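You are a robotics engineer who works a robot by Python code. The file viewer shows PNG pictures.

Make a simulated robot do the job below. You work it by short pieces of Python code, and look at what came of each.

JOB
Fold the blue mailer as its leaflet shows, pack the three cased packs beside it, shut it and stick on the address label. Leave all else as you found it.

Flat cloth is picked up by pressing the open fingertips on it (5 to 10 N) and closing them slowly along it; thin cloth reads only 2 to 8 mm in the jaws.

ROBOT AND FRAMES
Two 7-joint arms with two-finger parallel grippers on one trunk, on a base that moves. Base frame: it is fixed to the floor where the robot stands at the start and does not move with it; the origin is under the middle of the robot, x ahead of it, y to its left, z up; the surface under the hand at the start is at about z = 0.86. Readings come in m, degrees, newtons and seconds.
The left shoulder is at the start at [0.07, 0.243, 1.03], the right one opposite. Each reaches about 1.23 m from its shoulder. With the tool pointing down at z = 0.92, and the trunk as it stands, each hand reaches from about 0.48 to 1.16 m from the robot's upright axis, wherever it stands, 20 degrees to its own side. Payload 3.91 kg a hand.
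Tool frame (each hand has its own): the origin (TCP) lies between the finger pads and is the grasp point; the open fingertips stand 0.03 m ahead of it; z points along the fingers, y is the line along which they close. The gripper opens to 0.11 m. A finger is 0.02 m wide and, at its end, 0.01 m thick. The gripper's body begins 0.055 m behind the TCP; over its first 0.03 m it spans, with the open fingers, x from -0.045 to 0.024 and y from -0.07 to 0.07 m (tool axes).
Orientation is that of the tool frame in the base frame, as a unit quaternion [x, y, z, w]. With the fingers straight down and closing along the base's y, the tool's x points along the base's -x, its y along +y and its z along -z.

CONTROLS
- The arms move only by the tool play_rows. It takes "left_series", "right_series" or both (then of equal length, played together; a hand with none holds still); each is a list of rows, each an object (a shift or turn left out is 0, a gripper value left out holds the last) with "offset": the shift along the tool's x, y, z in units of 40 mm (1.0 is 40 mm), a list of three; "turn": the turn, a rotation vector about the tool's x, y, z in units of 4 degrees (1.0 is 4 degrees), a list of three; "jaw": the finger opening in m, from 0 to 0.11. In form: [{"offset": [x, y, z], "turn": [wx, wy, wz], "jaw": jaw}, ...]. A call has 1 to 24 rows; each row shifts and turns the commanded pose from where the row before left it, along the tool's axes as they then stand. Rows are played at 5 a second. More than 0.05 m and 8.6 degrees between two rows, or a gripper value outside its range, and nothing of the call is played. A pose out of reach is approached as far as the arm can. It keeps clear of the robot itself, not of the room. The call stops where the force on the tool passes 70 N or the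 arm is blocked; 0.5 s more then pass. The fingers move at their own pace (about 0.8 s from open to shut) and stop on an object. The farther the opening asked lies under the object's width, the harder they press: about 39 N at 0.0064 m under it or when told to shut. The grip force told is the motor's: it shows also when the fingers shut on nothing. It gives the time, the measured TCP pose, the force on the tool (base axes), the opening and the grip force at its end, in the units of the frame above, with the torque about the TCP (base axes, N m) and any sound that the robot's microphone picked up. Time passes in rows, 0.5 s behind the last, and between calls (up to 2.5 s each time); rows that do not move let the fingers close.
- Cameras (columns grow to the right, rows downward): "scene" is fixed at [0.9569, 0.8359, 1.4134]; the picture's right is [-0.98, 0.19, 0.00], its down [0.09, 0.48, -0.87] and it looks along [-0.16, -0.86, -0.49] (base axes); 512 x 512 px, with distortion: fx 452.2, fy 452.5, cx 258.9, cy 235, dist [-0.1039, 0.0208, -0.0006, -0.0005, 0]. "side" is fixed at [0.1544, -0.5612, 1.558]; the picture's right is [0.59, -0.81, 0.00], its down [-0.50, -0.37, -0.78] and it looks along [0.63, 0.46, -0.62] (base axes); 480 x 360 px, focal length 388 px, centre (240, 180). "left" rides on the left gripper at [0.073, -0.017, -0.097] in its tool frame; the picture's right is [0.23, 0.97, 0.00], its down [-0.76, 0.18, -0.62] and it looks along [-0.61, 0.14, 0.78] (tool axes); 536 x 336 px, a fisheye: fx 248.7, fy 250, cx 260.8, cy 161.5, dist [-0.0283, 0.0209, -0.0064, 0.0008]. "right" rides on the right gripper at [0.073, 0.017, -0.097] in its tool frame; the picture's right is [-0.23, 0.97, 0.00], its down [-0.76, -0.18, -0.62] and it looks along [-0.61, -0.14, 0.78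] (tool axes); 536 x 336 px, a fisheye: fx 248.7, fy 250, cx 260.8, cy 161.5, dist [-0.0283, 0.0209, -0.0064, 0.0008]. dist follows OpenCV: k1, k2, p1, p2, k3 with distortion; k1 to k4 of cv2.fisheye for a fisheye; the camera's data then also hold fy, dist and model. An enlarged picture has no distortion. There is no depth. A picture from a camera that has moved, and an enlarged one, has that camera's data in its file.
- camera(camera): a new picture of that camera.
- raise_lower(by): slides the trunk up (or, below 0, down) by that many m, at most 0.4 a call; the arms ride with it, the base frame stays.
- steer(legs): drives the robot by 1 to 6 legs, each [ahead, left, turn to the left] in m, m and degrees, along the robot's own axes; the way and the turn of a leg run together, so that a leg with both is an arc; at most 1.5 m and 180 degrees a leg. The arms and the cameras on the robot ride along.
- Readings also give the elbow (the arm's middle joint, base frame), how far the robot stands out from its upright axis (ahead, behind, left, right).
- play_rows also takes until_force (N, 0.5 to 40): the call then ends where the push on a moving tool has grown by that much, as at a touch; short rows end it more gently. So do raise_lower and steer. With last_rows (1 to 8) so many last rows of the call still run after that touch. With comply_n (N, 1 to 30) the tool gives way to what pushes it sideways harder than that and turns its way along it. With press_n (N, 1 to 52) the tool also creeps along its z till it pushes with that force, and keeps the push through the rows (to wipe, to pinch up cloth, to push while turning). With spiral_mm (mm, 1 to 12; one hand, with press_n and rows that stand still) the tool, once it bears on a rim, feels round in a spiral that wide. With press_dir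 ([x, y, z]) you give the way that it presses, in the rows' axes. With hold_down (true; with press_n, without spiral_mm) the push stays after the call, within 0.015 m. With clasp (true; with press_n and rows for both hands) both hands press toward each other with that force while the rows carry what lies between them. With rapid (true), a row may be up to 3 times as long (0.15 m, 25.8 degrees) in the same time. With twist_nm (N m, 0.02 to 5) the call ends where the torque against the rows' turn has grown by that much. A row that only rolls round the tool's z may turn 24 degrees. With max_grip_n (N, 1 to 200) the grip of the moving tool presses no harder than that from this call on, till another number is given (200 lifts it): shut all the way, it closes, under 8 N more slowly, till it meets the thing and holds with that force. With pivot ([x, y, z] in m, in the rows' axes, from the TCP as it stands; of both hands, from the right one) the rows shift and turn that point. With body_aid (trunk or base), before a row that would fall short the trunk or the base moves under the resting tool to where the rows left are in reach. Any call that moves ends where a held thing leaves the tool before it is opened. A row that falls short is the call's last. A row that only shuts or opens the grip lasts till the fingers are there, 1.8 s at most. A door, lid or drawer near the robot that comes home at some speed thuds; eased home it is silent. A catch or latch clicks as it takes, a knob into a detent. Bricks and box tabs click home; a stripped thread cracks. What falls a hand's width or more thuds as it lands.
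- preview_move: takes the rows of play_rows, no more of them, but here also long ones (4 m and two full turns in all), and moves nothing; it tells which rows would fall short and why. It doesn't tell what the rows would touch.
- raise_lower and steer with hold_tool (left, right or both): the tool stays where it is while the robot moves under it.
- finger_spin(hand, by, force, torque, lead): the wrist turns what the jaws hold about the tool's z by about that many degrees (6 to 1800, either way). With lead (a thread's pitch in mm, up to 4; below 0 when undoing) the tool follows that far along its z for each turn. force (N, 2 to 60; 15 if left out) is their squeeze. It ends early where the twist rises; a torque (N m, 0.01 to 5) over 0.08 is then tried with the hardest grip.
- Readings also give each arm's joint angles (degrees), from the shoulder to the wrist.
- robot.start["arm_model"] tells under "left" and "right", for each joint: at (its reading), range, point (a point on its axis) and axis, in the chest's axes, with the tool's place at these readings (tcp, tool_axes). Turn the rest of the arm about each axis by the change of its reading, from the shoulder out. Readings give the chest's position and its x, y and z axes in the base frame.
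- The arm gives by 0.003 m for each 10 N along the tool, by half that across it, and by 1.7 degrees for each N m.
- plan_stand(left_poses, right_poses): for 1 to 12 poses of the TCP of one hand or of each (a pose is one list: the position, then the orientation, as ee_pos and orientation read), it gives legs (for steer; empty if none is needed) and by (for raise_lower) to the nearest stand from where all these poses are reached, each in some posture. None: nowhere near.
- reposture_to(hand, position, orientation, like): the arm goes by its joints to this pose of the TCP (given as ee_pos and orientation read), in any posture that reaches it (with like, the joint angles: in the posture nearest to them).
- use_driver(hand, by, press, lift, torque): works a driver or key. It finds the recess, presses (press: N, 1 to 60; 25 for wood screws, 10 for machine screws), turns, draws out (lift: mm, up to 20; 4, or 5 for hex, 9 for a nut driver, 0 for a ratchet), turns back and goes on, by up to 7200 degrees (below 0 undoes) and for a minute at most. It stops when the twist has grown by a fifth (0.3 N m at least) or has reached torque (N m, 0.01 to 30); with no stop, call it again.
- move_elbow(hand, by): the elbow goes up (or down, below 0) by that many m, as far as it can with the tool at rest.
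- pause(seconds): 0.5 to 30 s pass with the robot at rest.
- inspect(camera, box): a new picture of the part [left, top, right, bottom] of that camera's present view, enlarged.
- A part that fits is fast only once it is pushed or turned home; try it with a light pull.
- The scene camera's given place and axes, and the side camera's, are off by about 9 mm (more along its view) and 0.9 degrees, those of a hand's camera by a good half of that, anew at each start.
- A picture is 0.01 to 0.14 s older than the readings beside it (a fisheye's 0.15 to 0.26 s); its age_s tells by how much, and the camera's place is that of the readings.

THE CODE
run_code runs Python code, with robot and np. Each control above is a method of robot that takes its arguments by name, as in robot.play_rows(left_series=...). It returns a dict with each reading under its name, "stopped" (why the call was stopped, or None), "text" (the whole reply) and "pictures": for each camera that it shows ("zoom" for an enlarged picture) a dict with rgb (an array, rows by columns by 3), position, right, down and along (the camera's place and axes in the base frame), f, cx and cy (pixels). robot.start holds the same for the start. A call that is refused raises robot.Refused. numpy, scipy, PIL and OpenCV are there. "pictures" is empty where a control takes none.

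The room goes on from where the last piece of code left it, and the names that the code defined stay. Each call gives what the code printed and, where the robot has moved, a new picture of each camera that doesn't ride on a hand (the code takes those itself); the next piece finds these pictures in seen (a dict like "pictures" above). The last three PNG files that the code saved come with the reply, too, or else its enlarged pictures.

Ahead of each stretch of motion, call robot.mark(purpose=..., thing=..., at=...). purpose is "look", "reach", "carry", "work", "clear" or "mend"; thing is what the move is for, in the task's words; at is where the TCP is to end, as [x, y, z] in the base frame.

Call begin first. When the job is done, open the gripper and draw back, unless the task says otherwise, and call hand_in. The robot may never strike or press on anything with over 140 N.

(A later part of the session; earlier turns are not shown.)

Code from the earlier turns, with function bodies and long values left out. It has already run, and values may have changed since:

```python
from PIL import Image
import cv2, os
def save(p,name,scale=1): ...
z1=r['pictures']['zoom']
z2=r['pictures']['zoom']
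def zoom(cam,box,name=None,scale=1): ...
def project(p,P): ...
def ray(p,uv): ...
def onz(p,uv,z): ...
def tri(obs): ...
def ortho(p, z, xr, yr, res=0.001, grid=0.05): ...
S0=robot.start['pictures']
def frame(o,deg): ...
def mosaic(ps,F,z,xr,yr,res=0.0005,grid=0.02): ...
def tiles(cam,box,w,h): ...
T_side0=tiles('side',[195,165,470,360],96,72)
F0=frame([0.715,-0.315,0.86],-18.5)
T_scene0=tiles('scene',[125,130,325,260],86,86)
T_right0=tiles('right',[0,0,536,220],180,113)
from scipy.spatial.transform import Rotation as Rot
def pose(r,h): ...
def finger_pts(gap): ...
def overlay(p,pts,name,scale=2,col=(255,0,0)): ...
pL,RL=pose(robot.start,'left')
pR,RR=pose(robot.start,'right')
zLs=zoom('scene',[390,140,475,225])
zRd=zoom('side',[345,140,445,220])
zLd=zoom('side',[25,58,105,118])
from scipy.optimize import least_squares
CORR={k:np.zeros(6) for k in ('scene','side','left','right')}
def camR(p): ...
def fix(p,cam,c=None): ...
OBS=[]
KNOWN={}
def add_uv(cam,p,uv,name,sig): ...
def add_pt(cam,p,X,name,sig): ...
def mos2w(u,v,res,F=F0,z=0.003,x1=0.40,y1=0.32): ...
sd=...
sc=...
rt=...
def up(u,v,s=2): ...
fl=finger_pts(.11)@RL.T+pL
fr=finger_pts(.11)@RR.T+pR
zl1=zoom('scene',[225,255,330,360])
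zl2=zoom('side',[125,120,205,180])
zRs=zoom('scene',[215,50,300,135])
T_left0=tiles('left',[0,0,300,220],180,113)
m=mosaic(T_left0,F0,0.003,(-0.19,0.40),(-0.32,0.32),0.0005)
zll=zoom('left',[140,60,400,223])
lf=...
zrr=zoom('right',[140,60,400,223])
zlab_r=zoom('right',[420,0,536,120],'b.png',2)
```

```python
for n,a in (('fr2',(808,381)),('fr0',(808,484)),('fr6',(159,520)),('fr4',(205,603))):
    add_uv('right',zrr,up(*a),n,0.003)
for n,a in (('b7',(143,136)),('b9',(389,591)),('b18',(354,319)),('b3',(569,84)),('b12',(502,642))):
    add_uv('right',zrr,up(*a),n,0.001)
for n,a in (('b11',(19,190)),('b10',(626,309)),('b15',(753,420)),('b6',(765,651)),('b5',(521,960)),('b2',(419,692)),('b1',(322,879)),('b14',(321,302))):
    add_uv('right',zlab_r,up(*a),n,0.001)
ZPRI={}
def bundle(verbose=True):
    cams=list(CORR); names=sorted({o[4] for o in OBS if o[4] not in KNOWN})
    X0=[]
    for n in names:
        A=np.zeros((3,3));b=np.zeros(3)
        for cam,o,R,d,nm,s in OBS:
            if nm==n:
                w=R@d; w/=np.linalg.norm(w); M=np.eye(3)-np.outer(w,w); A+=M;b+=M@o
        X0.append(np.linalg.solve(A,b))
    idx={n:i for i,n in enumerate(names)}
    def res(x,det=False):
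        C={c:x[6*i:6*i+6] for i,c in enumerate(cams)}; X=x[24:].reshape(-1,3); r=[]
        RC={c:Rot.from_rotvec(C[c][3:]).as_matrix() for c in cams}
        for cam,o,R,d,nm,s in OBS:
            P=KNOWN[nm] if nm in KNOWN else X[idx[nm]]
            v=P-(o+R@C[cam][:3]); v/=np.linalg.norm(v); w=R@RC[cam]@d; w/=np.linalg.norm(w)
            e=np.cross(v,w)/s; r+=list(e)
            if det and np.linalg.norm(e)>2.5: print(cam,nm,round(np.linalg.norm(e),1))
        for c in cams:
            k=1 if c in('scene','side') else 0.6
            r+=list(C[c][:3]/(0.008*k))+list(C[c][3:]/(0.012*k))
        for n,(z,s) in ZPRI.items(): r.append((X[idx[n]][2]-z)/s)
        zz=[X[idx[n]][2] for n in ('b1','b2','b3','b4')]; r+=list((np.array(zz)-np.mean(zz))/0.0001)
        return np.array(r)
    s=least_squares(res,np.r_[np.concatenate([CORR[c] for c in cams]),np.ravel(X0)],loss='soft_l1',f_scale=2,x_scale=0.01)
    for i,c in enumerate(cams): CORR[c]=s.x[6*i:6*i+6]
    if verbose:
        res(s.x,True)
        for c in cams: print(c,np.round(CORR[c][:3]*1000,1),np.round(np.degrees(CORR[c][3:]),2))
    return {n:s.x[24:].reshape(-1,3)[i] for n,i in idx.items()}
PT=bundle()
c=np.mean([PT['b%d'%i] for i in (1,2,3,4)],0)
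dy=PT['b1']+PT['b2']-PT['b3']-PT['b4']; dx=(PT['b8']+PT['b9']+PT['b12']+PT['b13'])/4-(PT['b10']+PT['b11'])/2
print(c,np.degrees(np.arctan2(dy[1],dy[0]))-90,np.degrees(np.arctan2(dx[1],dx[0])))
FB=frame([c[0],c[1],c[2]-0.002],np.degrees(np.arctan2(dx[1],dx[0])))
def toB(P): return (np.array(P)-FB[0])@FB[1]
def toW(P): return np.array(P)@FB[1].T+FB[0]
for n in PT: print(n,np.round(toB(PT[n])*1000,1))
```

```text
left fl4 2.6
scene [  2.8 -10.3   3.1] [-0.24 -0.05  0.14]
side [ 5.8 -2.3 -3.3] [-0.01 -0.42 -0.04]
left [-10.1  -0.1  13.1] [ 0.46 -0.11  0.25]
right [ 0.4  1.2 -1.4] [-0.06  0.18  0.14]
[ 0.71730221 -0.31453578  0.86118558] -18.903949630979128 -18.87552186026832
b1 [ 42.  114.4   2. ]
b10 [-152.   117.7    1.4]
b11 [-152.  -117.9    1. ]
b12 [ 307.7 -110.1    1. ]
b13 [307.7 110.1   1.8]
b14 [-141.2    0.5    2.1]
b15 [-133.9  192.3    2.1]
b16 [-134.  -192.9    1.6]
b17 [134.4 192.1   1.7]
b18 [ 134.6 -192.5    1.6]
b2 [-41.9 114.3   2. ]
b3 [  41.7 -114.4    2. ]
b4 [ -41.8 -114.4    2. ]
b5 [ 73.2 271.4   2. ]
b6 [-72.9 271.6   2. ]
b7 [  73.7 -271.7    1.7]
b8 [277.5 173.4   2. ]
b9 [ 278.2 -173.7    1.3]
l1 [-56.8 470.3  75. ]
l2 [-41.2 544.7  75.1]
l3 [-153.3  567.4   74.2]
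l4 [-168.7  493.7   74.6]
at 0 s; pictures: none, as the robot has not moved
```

```python
m=mosaic([fix(p,'side') for p in T_side0],FB,0.002,(-0.18,0.16),(-0.0,0.30),0.00025,grid=0.01); save(m,'a.png')
zp=zoom('right',[0,0,180,190]); save(zp,'b.png',2)
zps=zoom('scene',[175,125,305,175]); save(zps,'c.png',2)
AM=robot.start['arm_model']
def fk_all(h,q):
    a=AM[h]; R=np.eye(3); t=np.zeros(3); pts=[]; axs=[]
    for i in range(7):
        p=R@np.array(a['point'][i])+t; ax=R@np.array(a['axis'][i]); ax/=np.linalg.norm(ax); pts.append(p); axs.append(ax)
        Ri=Rot.from_rotvec(ax*np.radians(q[i]-a['at'][i])).as_matrix()
        R=Ri@R; t=Ri@(t-p)+p
    return R@np.array(a['tcp'])+t, R@np.array(a['tool_axes']).T, np.array(pts), np.array(axs)
for h in ('left','right'):
    p,R,pts,_=fk_all(h,robot.start[h+'_joint angles']); C=np.array(robot.start['chest axes']).T
    print(C@p+robot.start['chest position'],robot.start[h+'_ee_pos'],np.linalg.norm(pts[3]-pts[1]),np.linalg.norm(pts[5]-pts[3]),np.linalg.norm(p-pts[5]))
print(zp['rgb'].shape,zps['rgb'].shape)
```

```text
[0.57711252 0.26087958 1.17542874] [0.5858, 0.2596, 1.1698] 0.5420159499498147 0.5005215681826231 0.18992224725781662
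[ 0.73737925 -0.47451303  1.13697249] [0.7463, -0.4755, 1.1302] 0.5420601535449058 0.5005849781244637 0.1900221302933012
(536, 536, 3) (512, 512, 3)
at 0 s; pictures: a.png, b.png, c.png
```

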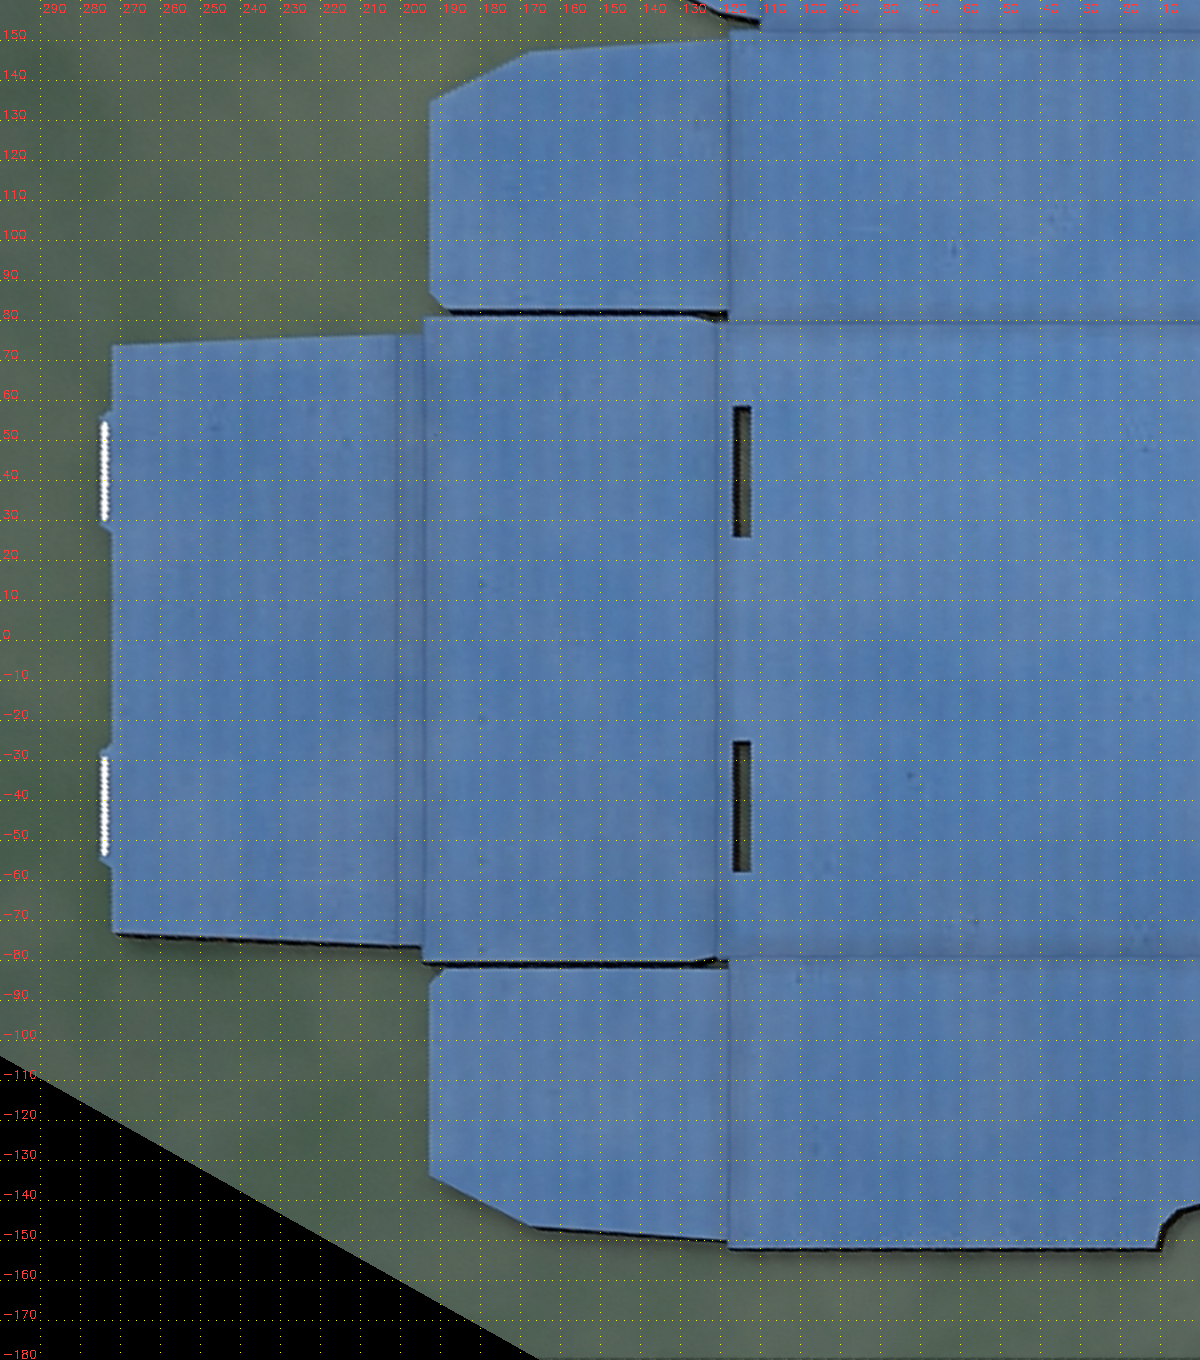

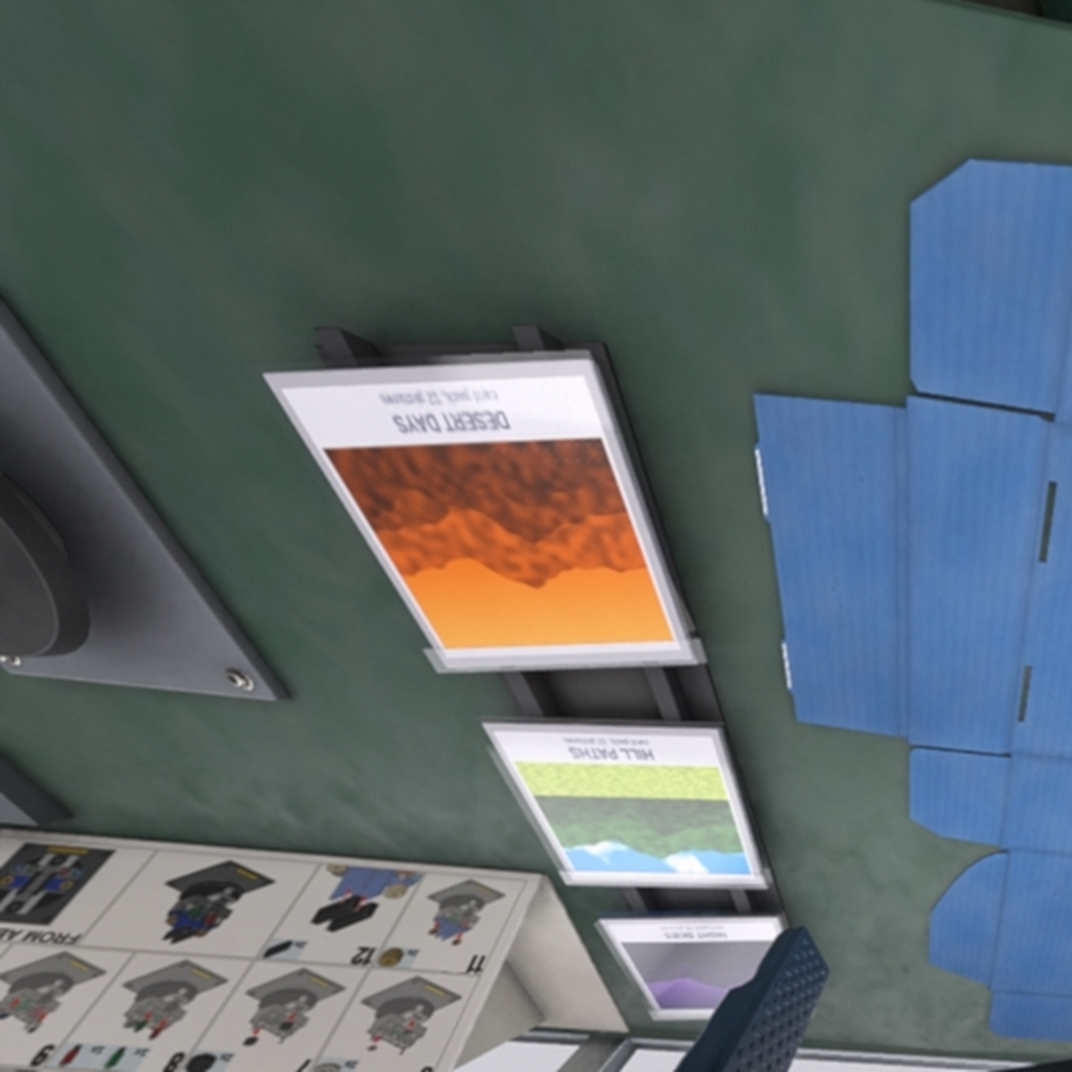

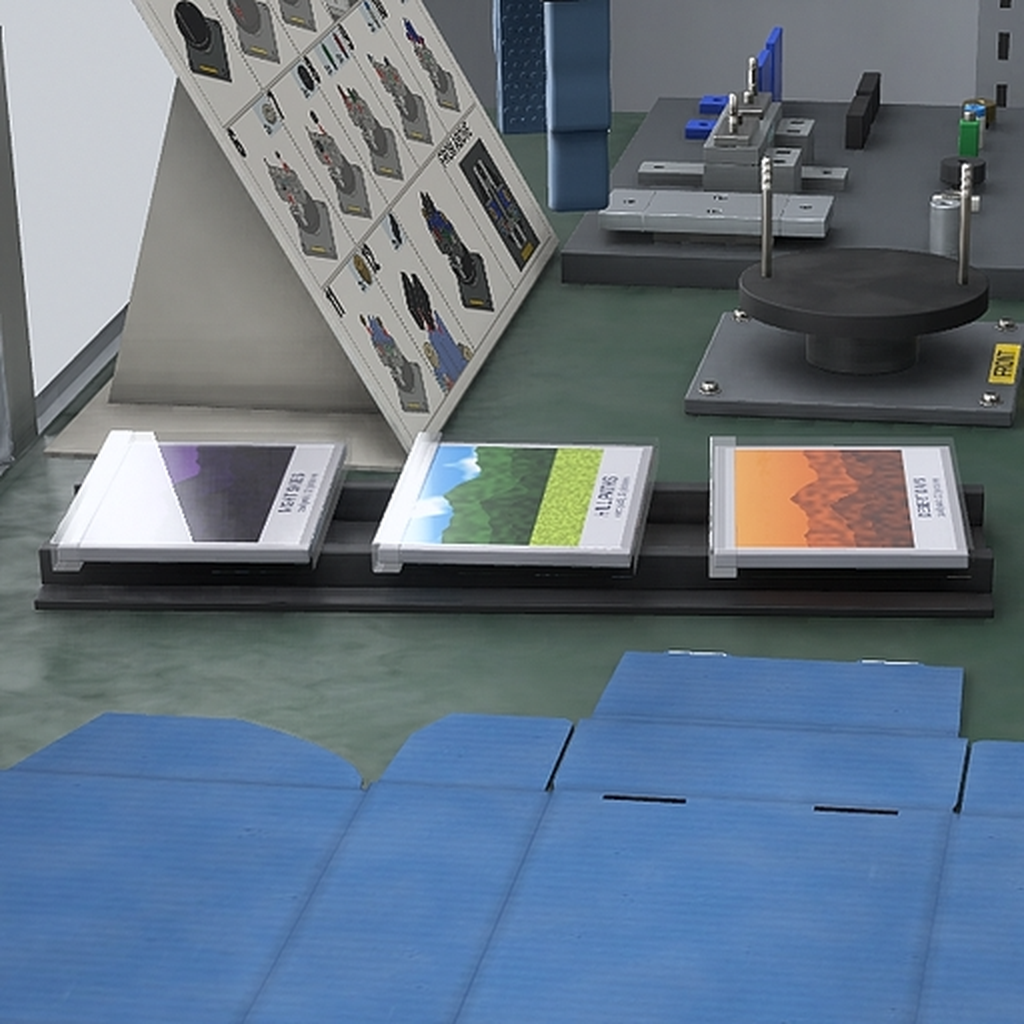

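```python
a=fix(zp,'right'); b=fix(zps,'scene')
for n,u,v in (('D near right',(262,374),(952,446)),('D near left',(590,351),(971,555)),('D far right',(438,672),(711,437)),('D far left',(706,662),(709,563)),
              ('H near right',(482,723),(658,444)),('H near left',(724,724),(638,555)),('H far right',(565,886),(416,433)),('H far left',(769,887),(372,556)),
              ('N near right',(596,920),(347,442)),('N near left',(780,916),(314,548)),('rail r',(315,327),(984,486)),('rail l',(513,325),(992,547)),('plate',(604,343),(994,605)),('fixture',(276,700),(686,404)),('leaf2',(541,873),(405,462))):
    X,e=tri([(a,up(*u)),(b,up(*v))]); print(n,np.round(toB(X)*1000,1),np.round(np.array(e)*1000,1))
m=mosaic([fix(p,'right') for p in T_right0]+[a],FB,0.036,(-0.15,0.42),(-0.62,-0.22),0.0005,grid=0.02); save(m,'a.png')
sc0=fix(S0['scene'],'scene'); sd0=fix(S0['side'],'side')
print('leaflet top corner',toB(tri([(fix(z2,'scene'),(206,17)),(fix(z1,'side'),(387,120))])[0]))
print('leaflet bottom corner',toB(tri([(fix(z2,'scene'),(360,222)),(fix(z1,'side'),(271,354))])[0]))
print('leaflet bottom left',toB(tri([(fix(z2,'scene'),(186,500)),(fix(z1,'side'),(93,222))])[0]))
print('wall',toB(onz(fix(zrr,'right'),up(400,752),0.86)), 'robot',toB([0,0,0]))
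```

```text
D near right [ -51.2 -485.6   29.6] [0.8 0.8]
D near left [ -71.5 -332.2   30.7] [0.5 0.5]
D far right [  62.5 -473.9   33.1] [0.1 0.1]
D far left [  42.2 -313.2   28.2] [0.4 0.4]
H near right [  88.  -464.2   31.9] [1.1 1.1]
H near left [  73.9 -308.9   32. ] [0.5 0.5]
H far right [ 204.7 -464.1   32.3] [0.3 0.3]
H far left [ 192.1 -303.5   27.9] [0.5 0.5]
N near right [ 237.  -455.1   29.4] [0.5 0.5]
N near left [ 216.4 -297.4   32.5] [0.2 0.2]
rail r [ -69.2 -460.    19.3] [0.1 0.1]
rail l [ -78.3 -368.8   21.7] [0.2 0.2]
plate [ -81.4 -338.5    5.4] [0.6 0.6]
fixture [  95.4 -624.2    1.5] [0.3 0.3]
leaf2 [ 2.174e+02 -5.103e+02  3.000e-01] [3.7 3.7]
leaflet top corner [0.35458199 0.33250847 0.26467232]
leaflet bottom corner [0.20634723 0.33209187 0.00488397]
leaflet bottom left [0.2071577  0.75284337 0.00247533]
wall [ 0.40203659 -0.16360548  0.00081442] robot [-0.7804848   0.06556447 -0.85918558]
at 0 s; pictures: a.png
```

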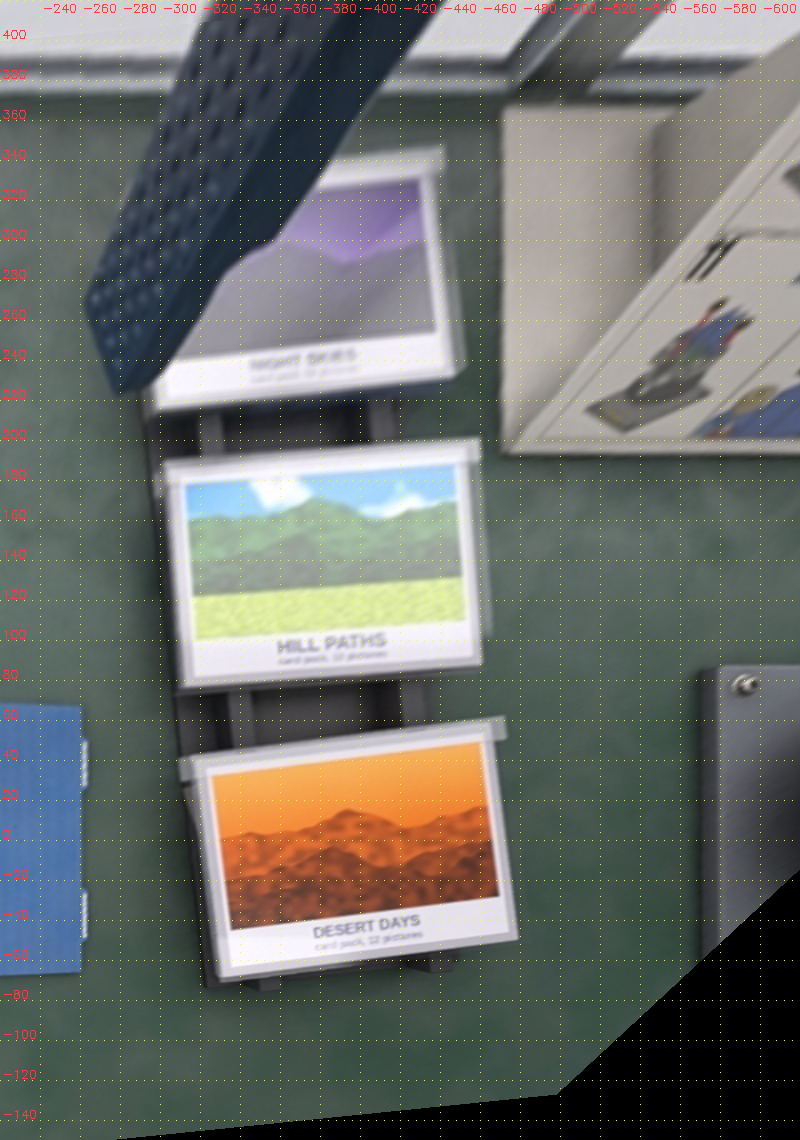

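```python
FB=frame([FB[0][0],FB[0][1],0.8592],-18.88)
RD=np.diag([-1.,1,-1])   # fingers down, closing along box y, camera toward robot
def ori(yaw=0,lx=0,ly=0):
    # box-frame tool rotation: yaw about z, then lean of the hand's top toward +x (lx) and toward +y (ly), degrees
    return Rot.from_rotvec(np.radians([-ly,lx,0])).as_matrix()@Rot.from_euler('z',yaw,degrees=True).as_matrix()@RD
def ik(h,q0,p,R,it=60,mid=0.02):
    q=np.array(q0,float); lo,hi=np.array(AM[h]['range']).T
    for k in range(it):
        pc,Rc,pts,ax=fk_all(h,q)
        e=np.r_[p-pc,0.3*Rot.from_matrix(R@Rc.T).as_rotvec()]
        J=np.r_[np.cross(ax,pc-pts).T,0.3*ax.T]
        Ji=J.T@np.linalg.inv(J@J.T+1e-4*np.eye(6))
        s=(q-(lo+hi)/2)/((hi-lo)/2)
        dq=Ji@e+(np.eye(7)-Ji@J)@(-mid*5*s**5)*(k<it-8)
        m=np.abs(dq).max(); dq*=min(1,0.2/max(m,1e-9))
        q=np.clip(q+np.degrees(dq),lo,hi)
    pc,Rc,pts,ax=fk_all(h,q)
    return q,np.linalg.norm(p-pc),np.degrees(Rot.from_matrix(R@Rc.T).magnitude()),pts
def test(h,poses,base,zc,q0=None):
    q=robot.start[h+'_joint angles'] if q0 is None else q0
    o=np.array([base[0]+0.007,base[1],zc-0.8592])
    for n,p,R in poses:
        q,ep,er,pts=ik(h,q,np.array(p)-o,R)
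        print('  %s %-12s'%(h[0],n),np.round(q).astype(int),'%.0f mm %.0f deg'%(ep*1000,er),'elbow',np.round(pts[3]+o,2))
PR=[('front',[-0.10,-0.06,0.03],ori(90)),('front2',[0.0,-0.06,0.09],ori(90)),('dust',[0.25,-0.12,0.03],ori()),('dustgrip',[0.25,-0.15,0.04],ori(0,0,-45)),('side',[0,-0.22,0.03],ori()),('side2',[0,-0.1,0.15],ori()),('pack1',[0,-0.48,0.05],ori(-90)),('pack3',[0.29,-0.46,0.05],ori(-90)),('in',[0,-0.09,0.04],ori(-90))]
PL=[('hold',[0,0.06,0.03],ori()),('side',[0,0.22,0.03],ori()),('pack1',[0,-0.31,0.05],ori(-90)),('pack3',[0.28,-0.28,0.05],ori(-90)),('in',[0,0.09,0.04],ori(-90))]
for zc in (1.03,1.25):
    print(zc); test('right',PR,(-0.68,-0.10),zc); test('left',PL,(-0.68,-0.10),zc)
```

```text
1.03
  r front        [-66 147  72 121 104 -73   0] 72 mm 8 deg elbow [-0.18 -0.61  0.36]
  r front2       [-66 147  74 108 109 -79 -12] 88 mm 8 deg elbow [-0.18 -0.61  0.36]
  r dust         [-66 147  63  77 113 -75  51] 215 mm 16 deg elbow [-0.18 -0.61  0.35]
  r dustgrip     [-66 147  56  78 160 -49  16] 101 mm 7 deg elbow [-0.17 -0.61  0.35]
  r side         [-56 145  52 115 111 -65  66] 0 mm 0 deg elbow [-0.22 -0.62  0.42]
  r side2        [-60 147  72 107 115 -80  73] 50 mm 5 deg elbow [-0.2  -0.61  0.4 ]
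  r pack1        [-39 128  30 114 112 -67 131] 0 mm 0 deg elbow [-0.37 -0.76  0.42]
  r pack3        [-66 147  49  66 121 -75 112] 2 mm 0 deg elbow [-0.18 -0.61  0.35]
  r in           [-66 147  68 110 107 -74 167] 66 mm 7 deg elbow [-0.18 -0.61  0.36]
  l hold         [  99   47  -96  115  -84   88 -112] 0 mm 0 deg elbow [-0.22  0.51  0.23]
  l side         [  99   62  -96  116  -85   90 -126] 0 mm 0 deg elbow [-0.32  0.6   0.22]
  l pack1        [  93    8  -86   94  -87   94 -172] 0 mm 12 deg elbow [-0.07  0.18  0.2 ]
  l pack3        [  93   -4  -88   45  -89   94 -172] 0 mm 49 deg elbow [-0.08  0.07  0.21]
  l in           [  89   49  -83  116  -87   96 -172] 0 mm 31 deg elbow [-0.23  0.53  0.17]
1.25
  r front        [-66 147  54 120  87 -54   8] 177 mm 17 deg elbow [-0.17 -0.61  0.57]
  r front2       [-66 147  57 110  98 -59  -7] 168 mm 15 deg elbow [-0.17 -0.61  0.57]
  r dust         [-66 147  50  79 113 -56  52] 309 mm 22 deg elbow [-0.17 -0.61  0.56]
  r dustgrip     [-66 147  49  79 164 -37   1] 262 mm 18 deg elbow [-0.17 -0.61  0.56]
  r side         [-66 147  43 112  96 -50  74] 62 mm 6 deg elbow [-0.17 -0.62  0.56]
  r side2        [-66 147  60 111 101 -64  78] 98 mm 9 deg elbow [-0.17 -0.61  0.57]
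  r pack1        [-56 134  24 112 101 -46 137] 0 mm 0 deg elbow [-0.27 -0.72  0.58]
  r pack3        [-66 147  34  67 129 -56 109] 142 mm 10 deg elbow [-0.18 -0.62  0.56]
  r in           [-66 147  52 110  95 -54 172] 170 mm 15 deg elbow [-0.17 -0.61  0.57]
  l hold         [  79   46  -96  113 -102   80 -112] 0 mm 0 deg elbow [-0.21  0.5   0.31]
  l side         [  78   60  -95  113 -101   79 -126] 0 mm 0 deg elbow [-0.32  0.59  0.33]
  l pack1        [  89    6 -106   92  -91   74 -172] 0 mm 12 deg elbow [-0.07  0.17  0.38]
  l pack3        [  83   -5  -97   42  -90   80 -172] 0 mm 51 deg elbow [-0.08  0.06  0.32]
  l in           [  98   45 -119  113  -94   66 -172] 0 mm 30 deg elbow [-0.2   0.5   0.43]
at 0 s; pictures: none, as the robot has not moved
```

```python
rng=np.random.default_rng(0)
def sols(h,p,R,base,zc,n=40):
    o=np.array([base[0]+0.007,base[1],zc-0.8592]); lo,hi=np.array(AM[h]['range']).T; out=[]
    for i in range(n):
        q,ep,er,pts=ik(h,rng.uniform(lo,hi),np.array(p)-o,R,it=150)
        if ep<1e-3 and er<0.5 and not any(np.abs(q-a).max()<35 for a,_ in out): out.append((q,pts[3]+o))
    for q,e in out: print(np.round(q).astype(int),np.round(e,2),'margin',round(min((q-lo).min(),(hi-q).min())))
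sols('right',[-0.10,-0.06,0.03],ori(0),(-0.68,-0.10),1.2)
print(); sols('left',[0,0.06,0.03],ori(0),(-0.68,-0.10),1.2)
```

```text
[  88   26 -102  118  -98   79  -87] [-0.11 -0.55  0.32] margin 26
[ 83  27 -97 119  80 -84  92] [-0.12 -0.56  0.28] margin 25

[ 82  46 -95 114  81 -83  69] [-0.21  0.51  0.29] margin 30
[-65 147  42 114  99 -52  69] [-0.18  0.42  0.52] margin 0
[  86   46  -99  114  -97   80 -111] [-0.21  0.51  0.31] margin 30
[ -64  147   42  114  -81   52 -111] [-0.18  0.42  0.52] margin 0
at 0 s; pictures: none, as the robot has not moved
```

```python
from scipy.spatial.transform import Slerp
np.set_printoptions(suppress=True,linewidth=160)
ST={'last':robot.start}; CMD={}; JAW={'left':0.11,'right':0.11}
def mposeB(h,r=None):
    p,R=pose(r or ST['last'],h); return toB(p),FB[1].T@R
def sync(h): CMD[h]=mposeB(h)
def show(r=None,hands=('left','right')):
    r=r or ST['last']
    if r.get('stopped'): print('STOPPED:',r['stopped'])
    for h in hands:
        p,R=mposeB(h,r); e=(p-CMD[h][0])*1000; er=np.degrees(Rot.from_matrix(R@CMD[h][1].T).as_rotvec())
        print(h,'p',np.round(p*1000,1),'err',np.round(e,1),np.round(er,1),'F',np.round(np.array(r[h+'_contact_force'])@FB[1],2),'M',np.round(np.array(r[h+'_moment'])@FB[1],2),'gap',r[h+'_finger_gap'],'grip',r[h+'_grasp_force'],'q',np.round(r[h+'_joint angles']).astype(int))
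    ex=[l for l in r['text'].split('\n') if not any(l.startswith(k) for k in ('left_','right_','t:','trunk','robot x','stands','chest'))]
    if ex: print('  |',' / '.join(ex)[:600])
def rows_of(h,seq):
    p,R=CMD[h]; rows=[]
    for q,Q,j in seq:
        row={'offset':[float(v) for v in R.T@(q-p)/0.04],'turn':[float(v) for v in np.degrees(Rot.from_matrix(R.T@Q).as_rotvec())/4]}
        if j is not None: row['jaw']=float(np.clip(j,0,0.11))
        rows.append(row); p,R=q,Q
    return rows
def play(left=None,right=None,quiet=False,**kw):
    S={h:list(s) for h,s in (('left',left),('right',right)) if s}
    n=max(len(s) for s in S.values())
    for h in S: S[h]+= [S[h][-1]]*(n-len(S[h]))
    k=int(np.ceil(n/24)); m=int(np.ceil(n/k))
    for i in range(0,n,m):
        a={h+'_series':rows_of(h,s[i:i+m]) for h,s in S.items()}
        r=robot.play_rows(**a,**kw); ST['last']=r
        for h,s in S.items():
            CMD[h]=s[min(i+m,n)-1][:2]
            js=[x[2] for x in s[i:i+m] if x[2] is not None]
            if js: JAW[h]=js[-1]
        if r['stopped']: break
        if i+m<n and any(w in r['text'].lower() for w in ('click','thud','sound')): print('  (part)',[l for l in r['text'].split('\n') if any(w in l.lower() for w in ('click','thud','sound'))])
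    if not quiet: show(r)
    return r
def prev(left=None,right=None):
    a={}
    S={h:list(s) for h,s in (('left',left),('right',right)) if s}; n=max(len(s) for s in S.values())
    idx=np.unique(np.round(np.linspace(0,n-1,min(n,24))).astype(int))
    for h,s in S.items():
        s=s+[s[-1]]*(n-len(s)); a[h+'_series']=rows_of(h,[s[i] for i in idx])
    r=robot.preview_move(**a); print('preview:',r['text'][:700]); return r
def path(h,keys,v=0.2,w=38,rad=0.03,acc=0.5,start=None,n=None,vend=0.0):
    # keys: (p,R,jaw); corners rounded; speed ramps at both ends
    p0,R0=start[:2] if start else CMD[h]; j0=start[2] if start else JAW[h]
    K=[(np.array(p0),R0,j0)]
    for k in keys:
        K.append((np.array(k[0],float),K[-1][1] if k[1] is None else k[1],K[-1][2] if len(k)<3 or k[2] is None else k[2]))
    N=len(K)-1; L=[np.linalg.norm(K[i+1][0]-K[i][0]) for i in range(N)]
    sl=Slerp(np.arange(N+1),Rot.from_matrix([k[1] for k in K]))
    def lin(s):
        s=min(max(s,0),N); i=min(int(s),N-1); f=s-i
        return K[i][0]*(1-f)+K[i+1][0]*f
    rads=rad if np.ndim(rad) else [rad]*(N-1)
    ss=np.linspace(0,N,200*N+1); P=[]
    for s in ss:
        i=int(round(s)); q=lin(s)
        if 0<i<N and rads[i-1]>0:
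            a=min(0.5,rads[i-1]/max(L[i-1],1e-6)); b=min(0.5,rads[i-1]/max(L[i],1e-6))
            if i-a<s<i+b:
                u=0.5*(s-(i-a))/a if s<=i else 0.5+0.5*(s-i)/b
                q=(1-u)**2*lin(i-a)+2*u*(1-u)*K[i][0]+u*u*lin(i+b)
        P.append(q)
    P=np.array(P); RR=sl(ss); J=np.interp(ss,np.arange(N+1),[k[2] for k in K])
    vs=np.array(v if np.ndim(v) else [v]*N)[np.minimum(ss[1:].astype(int),N-1)]
    dt=np.maximum(np.linalg.norm(np.diff(P,axis=0),axis=1)/vs,np.degrees((RR[1:]*RR[:-1].inv()).magnitude())/w)
    dt=np.maximum(dt,np.abs(np.diff(J))/0.12)+1e-9
    T=np.r_[0,np.cumsum(dt)]; tot=T[-1]; a=min(acc,tot); TT=tot+a
    m=n or max(2,int(np.ceil(TT/0.2)))
    def warp(t):
        if t<a: return t*t/(2*a)
        if t>TT-a: return tot-(TT-t)**2/(2*a)
        return t-a/2
    out=[]
    for i in range(1,m+1):
        s=np.interp(warp(TT*i/m),T,ss)
        out.append((np.array([np.interp(s,ss,P[:,c]) for c in range(3)]),sl([min(s,N)]).as_matrix()[0],float(np.interp(s,ss,J))))
    return out
def nojaw(seq): return [(a,b,None) for a,b,c in seq]
def mark(purpose,thing,pB): robot.mark(purpose=purpose,thing=thing,at=[float(x) for x in toW(pB)])
def upd(r):
    ST['last']=r; return r
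for h in ('left','right'): sync(h)
mark('reach','blue mailer',[0.0,0.05,0.03])
upd(robot.raise_lower(by=0.18))
x,y,hd=ST['last']['robot x, y, heading']
tg=toW([-0.68,-0.10,0])[:2]-np.array([x,y]); print(tg)
# an arc leg: chord is turned by half the turn
a=np.radians(-18.88-hd)
print(ST['last']['text'])
```

```text
[ 0.0388286  -0.18741636]
t: 2.8
left_ee_pos: [0.5872, 0.26, 1.3497]
left_orientation: [0.0, 1.0, 0.002, -0.001]
left_contact_force: [0.5, -0.8, 0.8]
left_moment: [0.01, 0.0, 0.02]
left_finger_gap: 0.11
left_grasp_force: 0.0
left_joint angles: [106.2, 55.2, -68.7, 117.3, -64.2, 115.2, -110.2]
left_elbow: [0.391, 0.6692, 1.3128]
right_ee_pos: [0.7466, -0.4765, 1.31]
right_orientation: [-0.001, 1.0, 0.001, -0.001]
right_contact_force: [0.0, -0.3, -0.4]
right_moment: [0.0, 0.0, 0.0]
right_finger_gap: 0.11
right_grasp_force: 0.2
right_joint angles: [-26.8, 130.4, 31.3, 94.0, 125.1, -85.5, 23.0]
right_elbow: [0.2623, -0.6424, 1.5206]
trunk travel left (down, up): [-0.655, 0.285]
robot x, y, heading: [0.0027, -0.0017, 0.1]
stands out: [0.8, 0.27, 0.757, 0.74]
chest position: [0.0098, 0.0001, 1.2089]
chest axes: [[1.0, 0.0, -0.0083], [0.0, 1.0, 0.0005], [0.0083, -0.0005, 1.0]]
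at 3 s; pictures: scene, side
```

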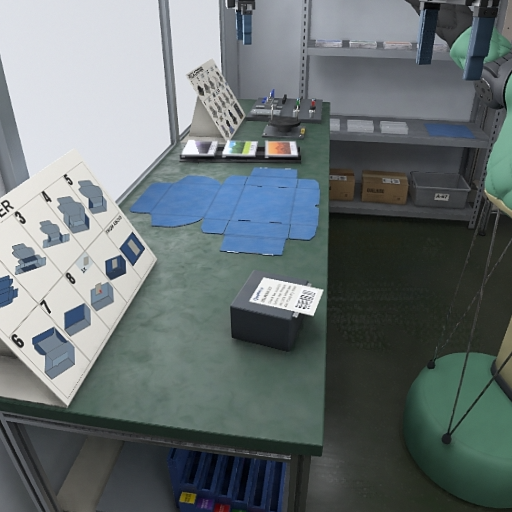

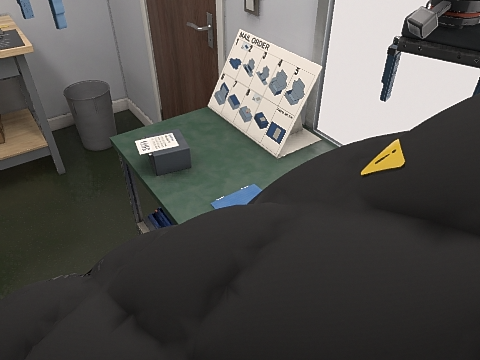

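```python
c,s=np.cos(-a/2-np.radians(hd)),np.sin(-a/2-np.radians(hd))
leg=[float(c*tg[0]-s*tg[1]),float(s*tg[0]+c*tg[1]),float(np.degrees(a))]; print(leg)
r=upd(robot.steer(legs=[leg])); 
for h in ('left','right'): sync(h)
show(); print(r['robot x, y, heading'],toB(list(r['robot x, y, heading'][:2])+[0.86]),toB(r['chest position']),toB(r['right_elbow']))
```

```text
[0.06888601160277832, -0.17857006676325224, -18.98]
left p [-95.3 154.6 490.6] err [0. 0. 0.] [0. 0. 0.] F [-0.35  0.09  0.6 ] M [0.01 0.04 0.03] gap 0.11 grip 0.1 q [ 106   55  -69  117  -64  115 -110]
right p [  58.3 -582.3  450.2] err [0. 0. 0.] [0. 0. 0.] F [-0.79 -0.48 -0.7 ] M [-0.01 -0.01  0.01] gap 0.11 grip 0.0 q [-27 130  31  94 125 -86  23]
[0.0334, -0.189, -19.6] [-0.68772892 -0.10252022  0.0008    ] [-0.67347166 -0.10187186  0.3501    ] [-0.42667837 -0.74533193  0.6611    ]
at 5 s; pictures: scene, side
```

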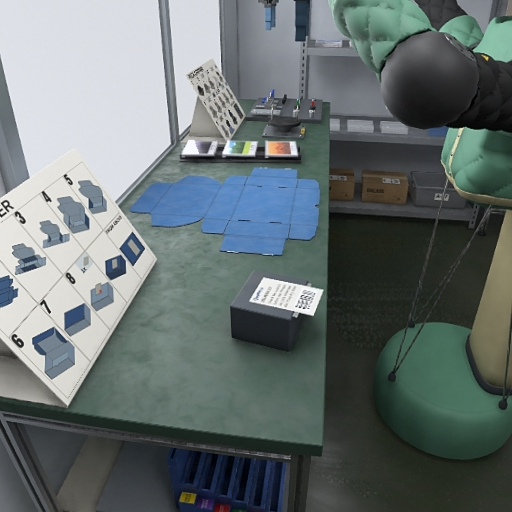

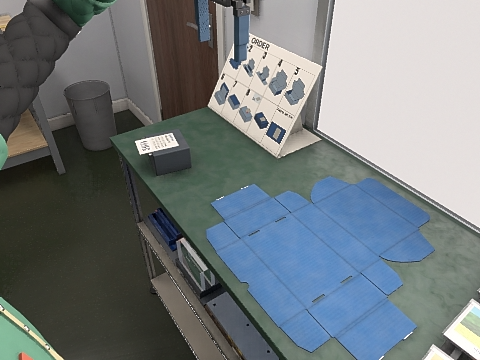

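```python
def hpic(cam,box=[0,0,536,336]):
    return fix(zoom(cam,box),cam)
bp=np.array([PT['b%d'%i] for i in range(1,19)])
zl=hpic('left',[60,0,330,200]); overlay(zl,bp,'a.png')
zr=hpic('right',[200,0,536,220]); overlay(zr,bp,'b.png')
p,R=pose(ST['last'],'left'); z=hpic('side',[180,0,280,75]); overlay(z,finger_pts(.11)@R.T+p,'c.png')
```

```text
at 5 s; pictures: a.png, b.png, c.png
```

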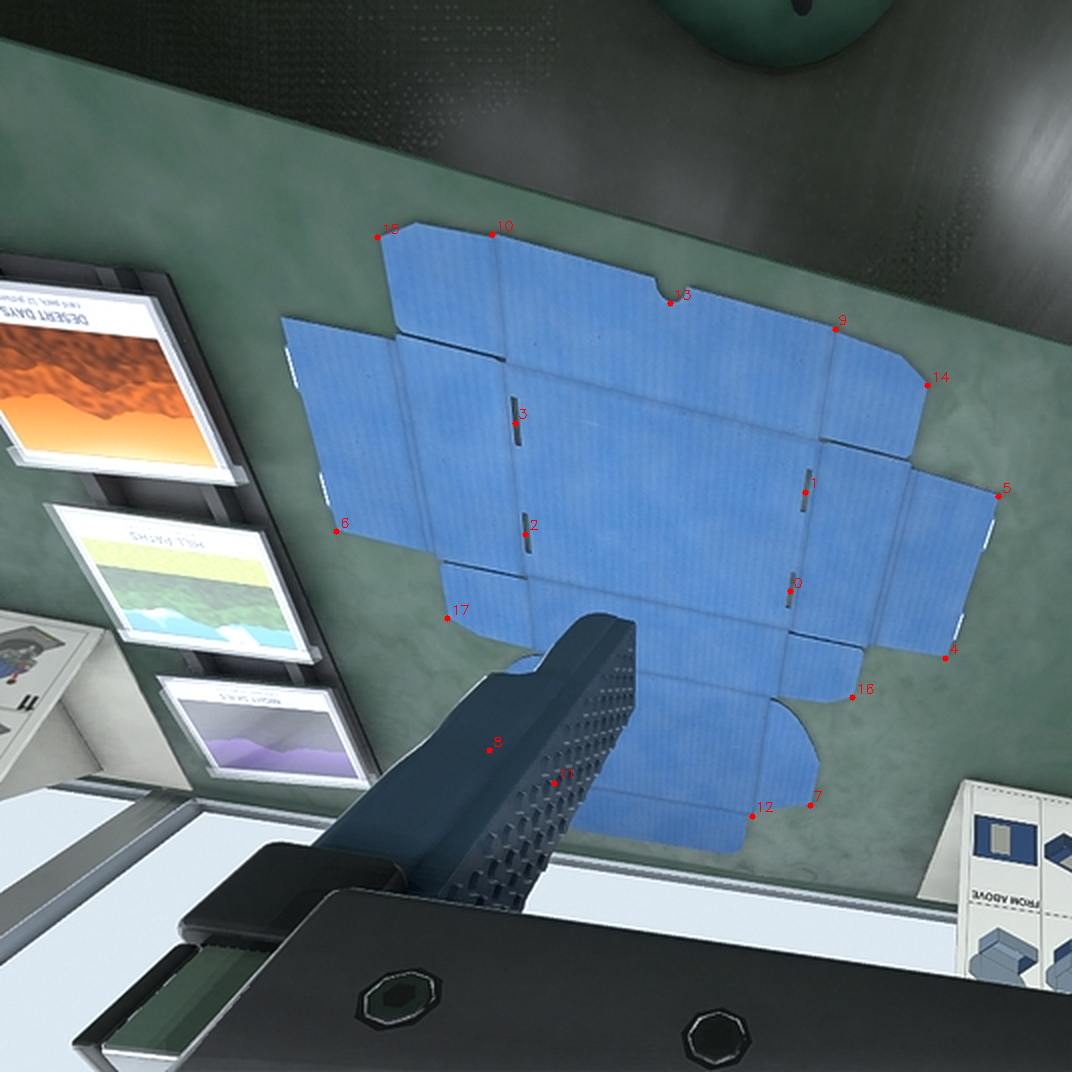

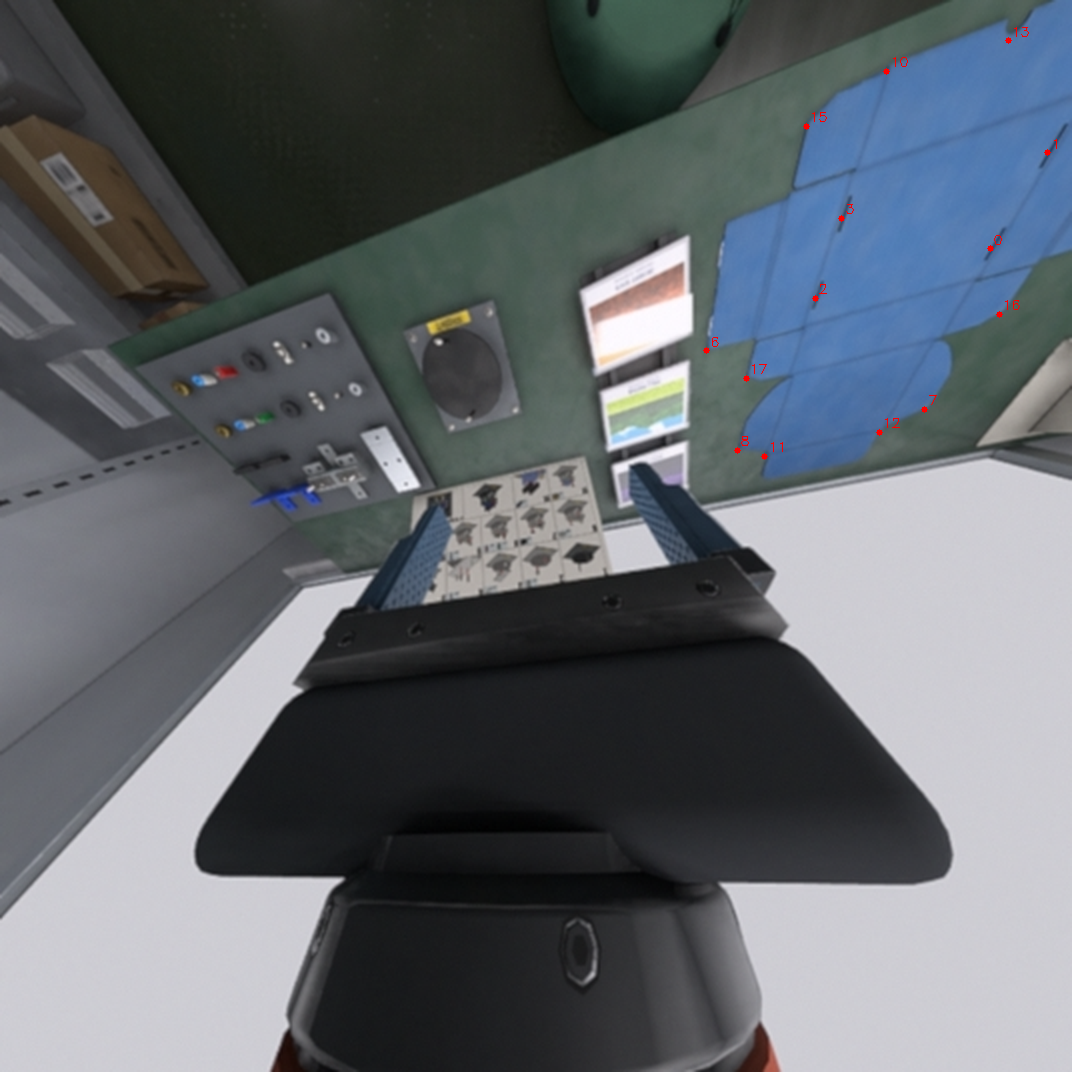

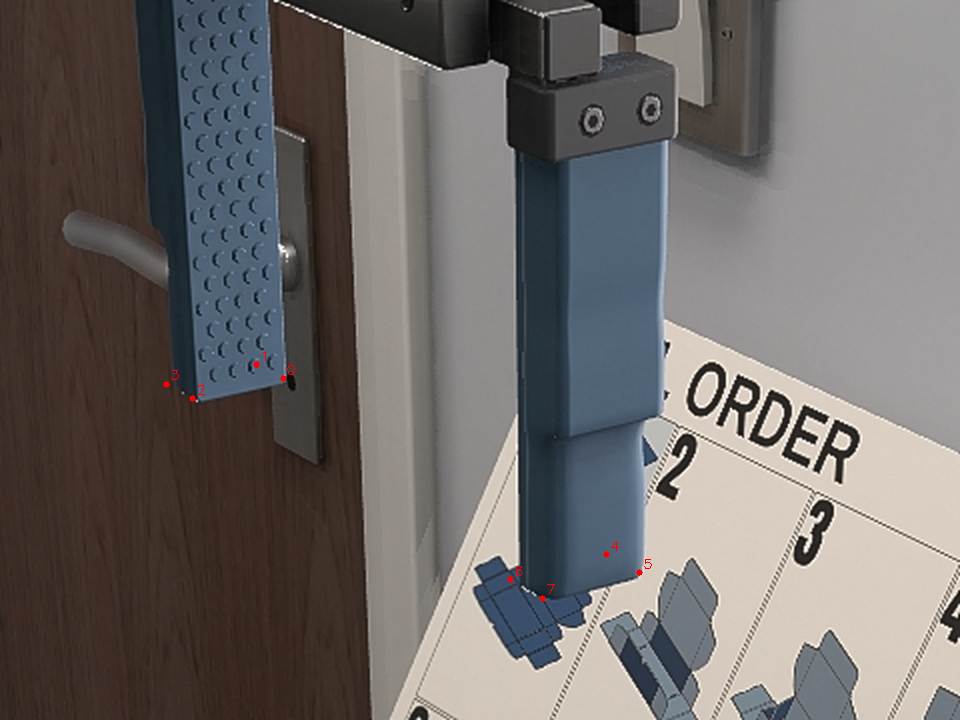

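```python
def tcp_for(pt,R,loc): return np.array(pt,float)-R@np.array(loc,float)
Rw=ori(90,-2.5,0); print(np.round(Rw,2))
pw=tcp_for([-0.1565,-0.07,0.0005],Rw,[0,0.05,0.03]); print(pw)
sR=path('right',[(pw+[0,0,0.12],Rw,0.10),(pw+[0,0,0.01],Rw,0.10)],v=0.24,rad=0.08)
prev(right=sR)
sL=path('left',[([0.0,0.055,0.15],ori(),0.10),([0.0,0.055,0.04],ori(),0.10)],v=0.24,rad=0.08)
prev(left=sL)
sols('right',pw+[0,0,0.06],Rw,(-0.68,-0.102),1.209,n=20)
```

```text
[[-0.   -1.    0.04]
 [-1.    0.    0.  ]
 [-0.   -0.04 -1.  ]]
[-0.10785617 -0.07        0.03265242]
preview: right hand would fall short: row 13, 14, 15, 16, 17 (row 13: joint 1, 2 at its end (1 is at the shoulder); short by 0.02 m and 3.0 degrees; another posture of the arm reaches the last pose; with body_aid the robot looks for a place from which the rows are in reach)
preview: every row is in reach
[ 91  28 -99 122  84 -82   5] [-0.12 -0.57  0.35] margin 22
at 5 s; pictures: scene, side
```

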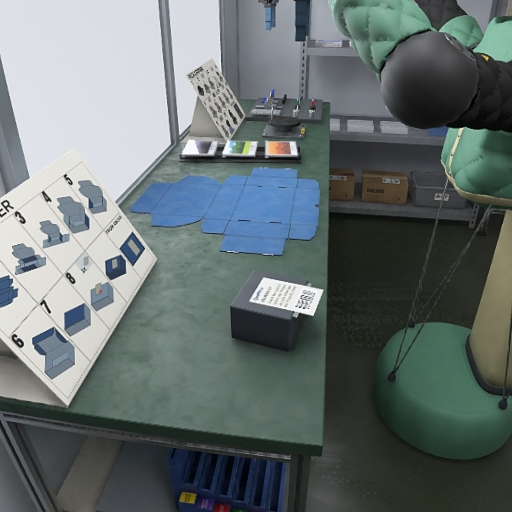

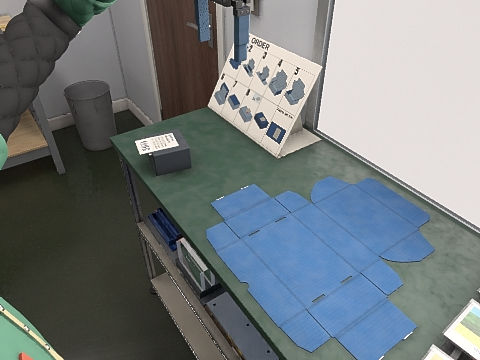

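```python
def chestB():
    r=ST['last']; return toB(r['chest position']),FB[1].T@np.array(r['chest axes']).T
def fkB(h,q):
    o,C=chestB(); p,R,pts,_=fk_all(h,q); return o+C@p,C@R,pts@C.T+o
def ikB(h,q0,p,R,**k):
    o,C=chestB(); q,ep,er,pts=ik(h,q0,C.T@(np.array(p)-o),C.T@R,**k); return q,ep,er,pts@C.T+o
tp=pw+[0,-0.02,0.14]
qg=ikB('right',[91,28,-99,122,84,-82,5],tp,Rw)[0]; print(np.round(qg))
q0=np.array(ST['last']['right_joint angles'])
for s in np.linspace(0,1,9):
    p,R,pts=fkB('right',q0+(qg-q0)*s); print(np.round(p,2),np.round(R[:,2],2),'elbow',np.round(pts[3],2))
```

```text
[ 99.  30. -98. 123.  92. -83.   2.]
[ 0.05 -0.58  0.46] [ 0.  0. -1.] elbow [-0.42 -0.75  0.66]
[-0.03 -0.72  0.42] [ 0.05  0.08 -1.  ] elbow [-0.53 -0.82  0.6 ]
[-0.08 -0.77  0.32] [ 0.06  0.21 -0.98] elbow [-0.59 -0.87  0.49]
[-0.09 -0.73  0.22] [ 0.05  0.35 -0.93] elbow [-0.59 -0.89  0.38]
[-0.06 -0.62  0.15] [ 0.    0.46 -0.89] elbow [-0.53 -0.87  0.28]
[-0.03 -0.46  0.13] [-0.07  0.49 -0.87] elbow [-0.42 -0.84  0.23]
[-0.03 -0.3   0.15] [-0.12  0.41 -0.9 ] elbow [-0.3  -0.77  0.24]
[-0.06 -0.17  0.17] [-0.1   0.24 -0.97] elbow [-0.2  -0.69  0.31]
[-0.11 -0.09  0.17] [ 0.04 -0.   -1.  ] elbow [-0.13 -0.59  0.42]
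at 5 s; pictures: none, as the robot has not moved
```

```python
tp=pw+[0,-0.04,0.19]
qg=ikB('right',qg,tp,Rw)[0]
mark('reach','blue mailer front wall',pw)
def repost(h,p,R,like):
    r=upd(robot.reposture_to(hand=h,position=[float(x) for x in toW(p)],orientation=[float(x) for x in Rot.from_matrix(FB[1]@R).as_quat()],like=[float(x) for x in like])); CMD[h]=(np.array(p),R); show(r); return r
repost('right',tp,Rw,qg)
for h in ('left','right'): sync(h)
sR=path('right',[(pw+[0,0,0.06],Rw,0.10),(pw+[0,0,0.008],Rw,0.10)],v=0.2,rad=0.05)
sL=path('left',[([0.0,0.055,0.13],ori(),0.10),([0.0,0.055,0.038],ori(),0.10)],v=0.24,rad=0.08)
sR=path('right',[(pw+[0,0,0.06],Rw,0.10),(pw+[0,0,0.008],Rw,0.10)],v=0.2,rad=0.05,n=len(sL))
r=play(left=sL,right=sR)
```

```text
left p [-95.8 157.8 491.2] err [-0.6  3.2  0.6] [0. 0. 0.] F [-0.31 -0.32 -0.5 ] M [-0.   -0.02  0.04] gap 0.11 grip 0.0 q [ 106   55  -69  117  -64  115 -110]
right p [-107.8 -110.8  222.4] err [ 0.  -0.8 -0.3] [0.1 0.3 0.2] F [-0.16  0.47  0.7 ] M [-0.01 -0.01  0.02] gap 0.11 grip 0.2 q [102  33 -94 125  97 -86   1]
left p [-1.6 54.2 38.6] err [-1.6 -0.8  0.6] [ 0.  -0.1 -0. ] F [-1.67 -1.31  0.1 ] M [ 0.01 -0.01 -0.02] gap 0.0999 grip 0.1 q [  87   46  -99  116  -98   81 -109]
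right p [-106.7  -70.4   41.3] err [ 1.2 -0.4  0.6] [-0.1 -0.4 -0.3] F [ 0.32 -0.31  0.5 ] M [0.   0.   0.02] gap 0.1 grip 0.0 q [  91   27 -104  122   80  -78    6]
  | left joints allow a turn about the tool's z of: [60.0, -280.0] / right joints allow a turn about the tool's z of: [170.0, -170.0]
at 19 s; pictures: scene, side
```

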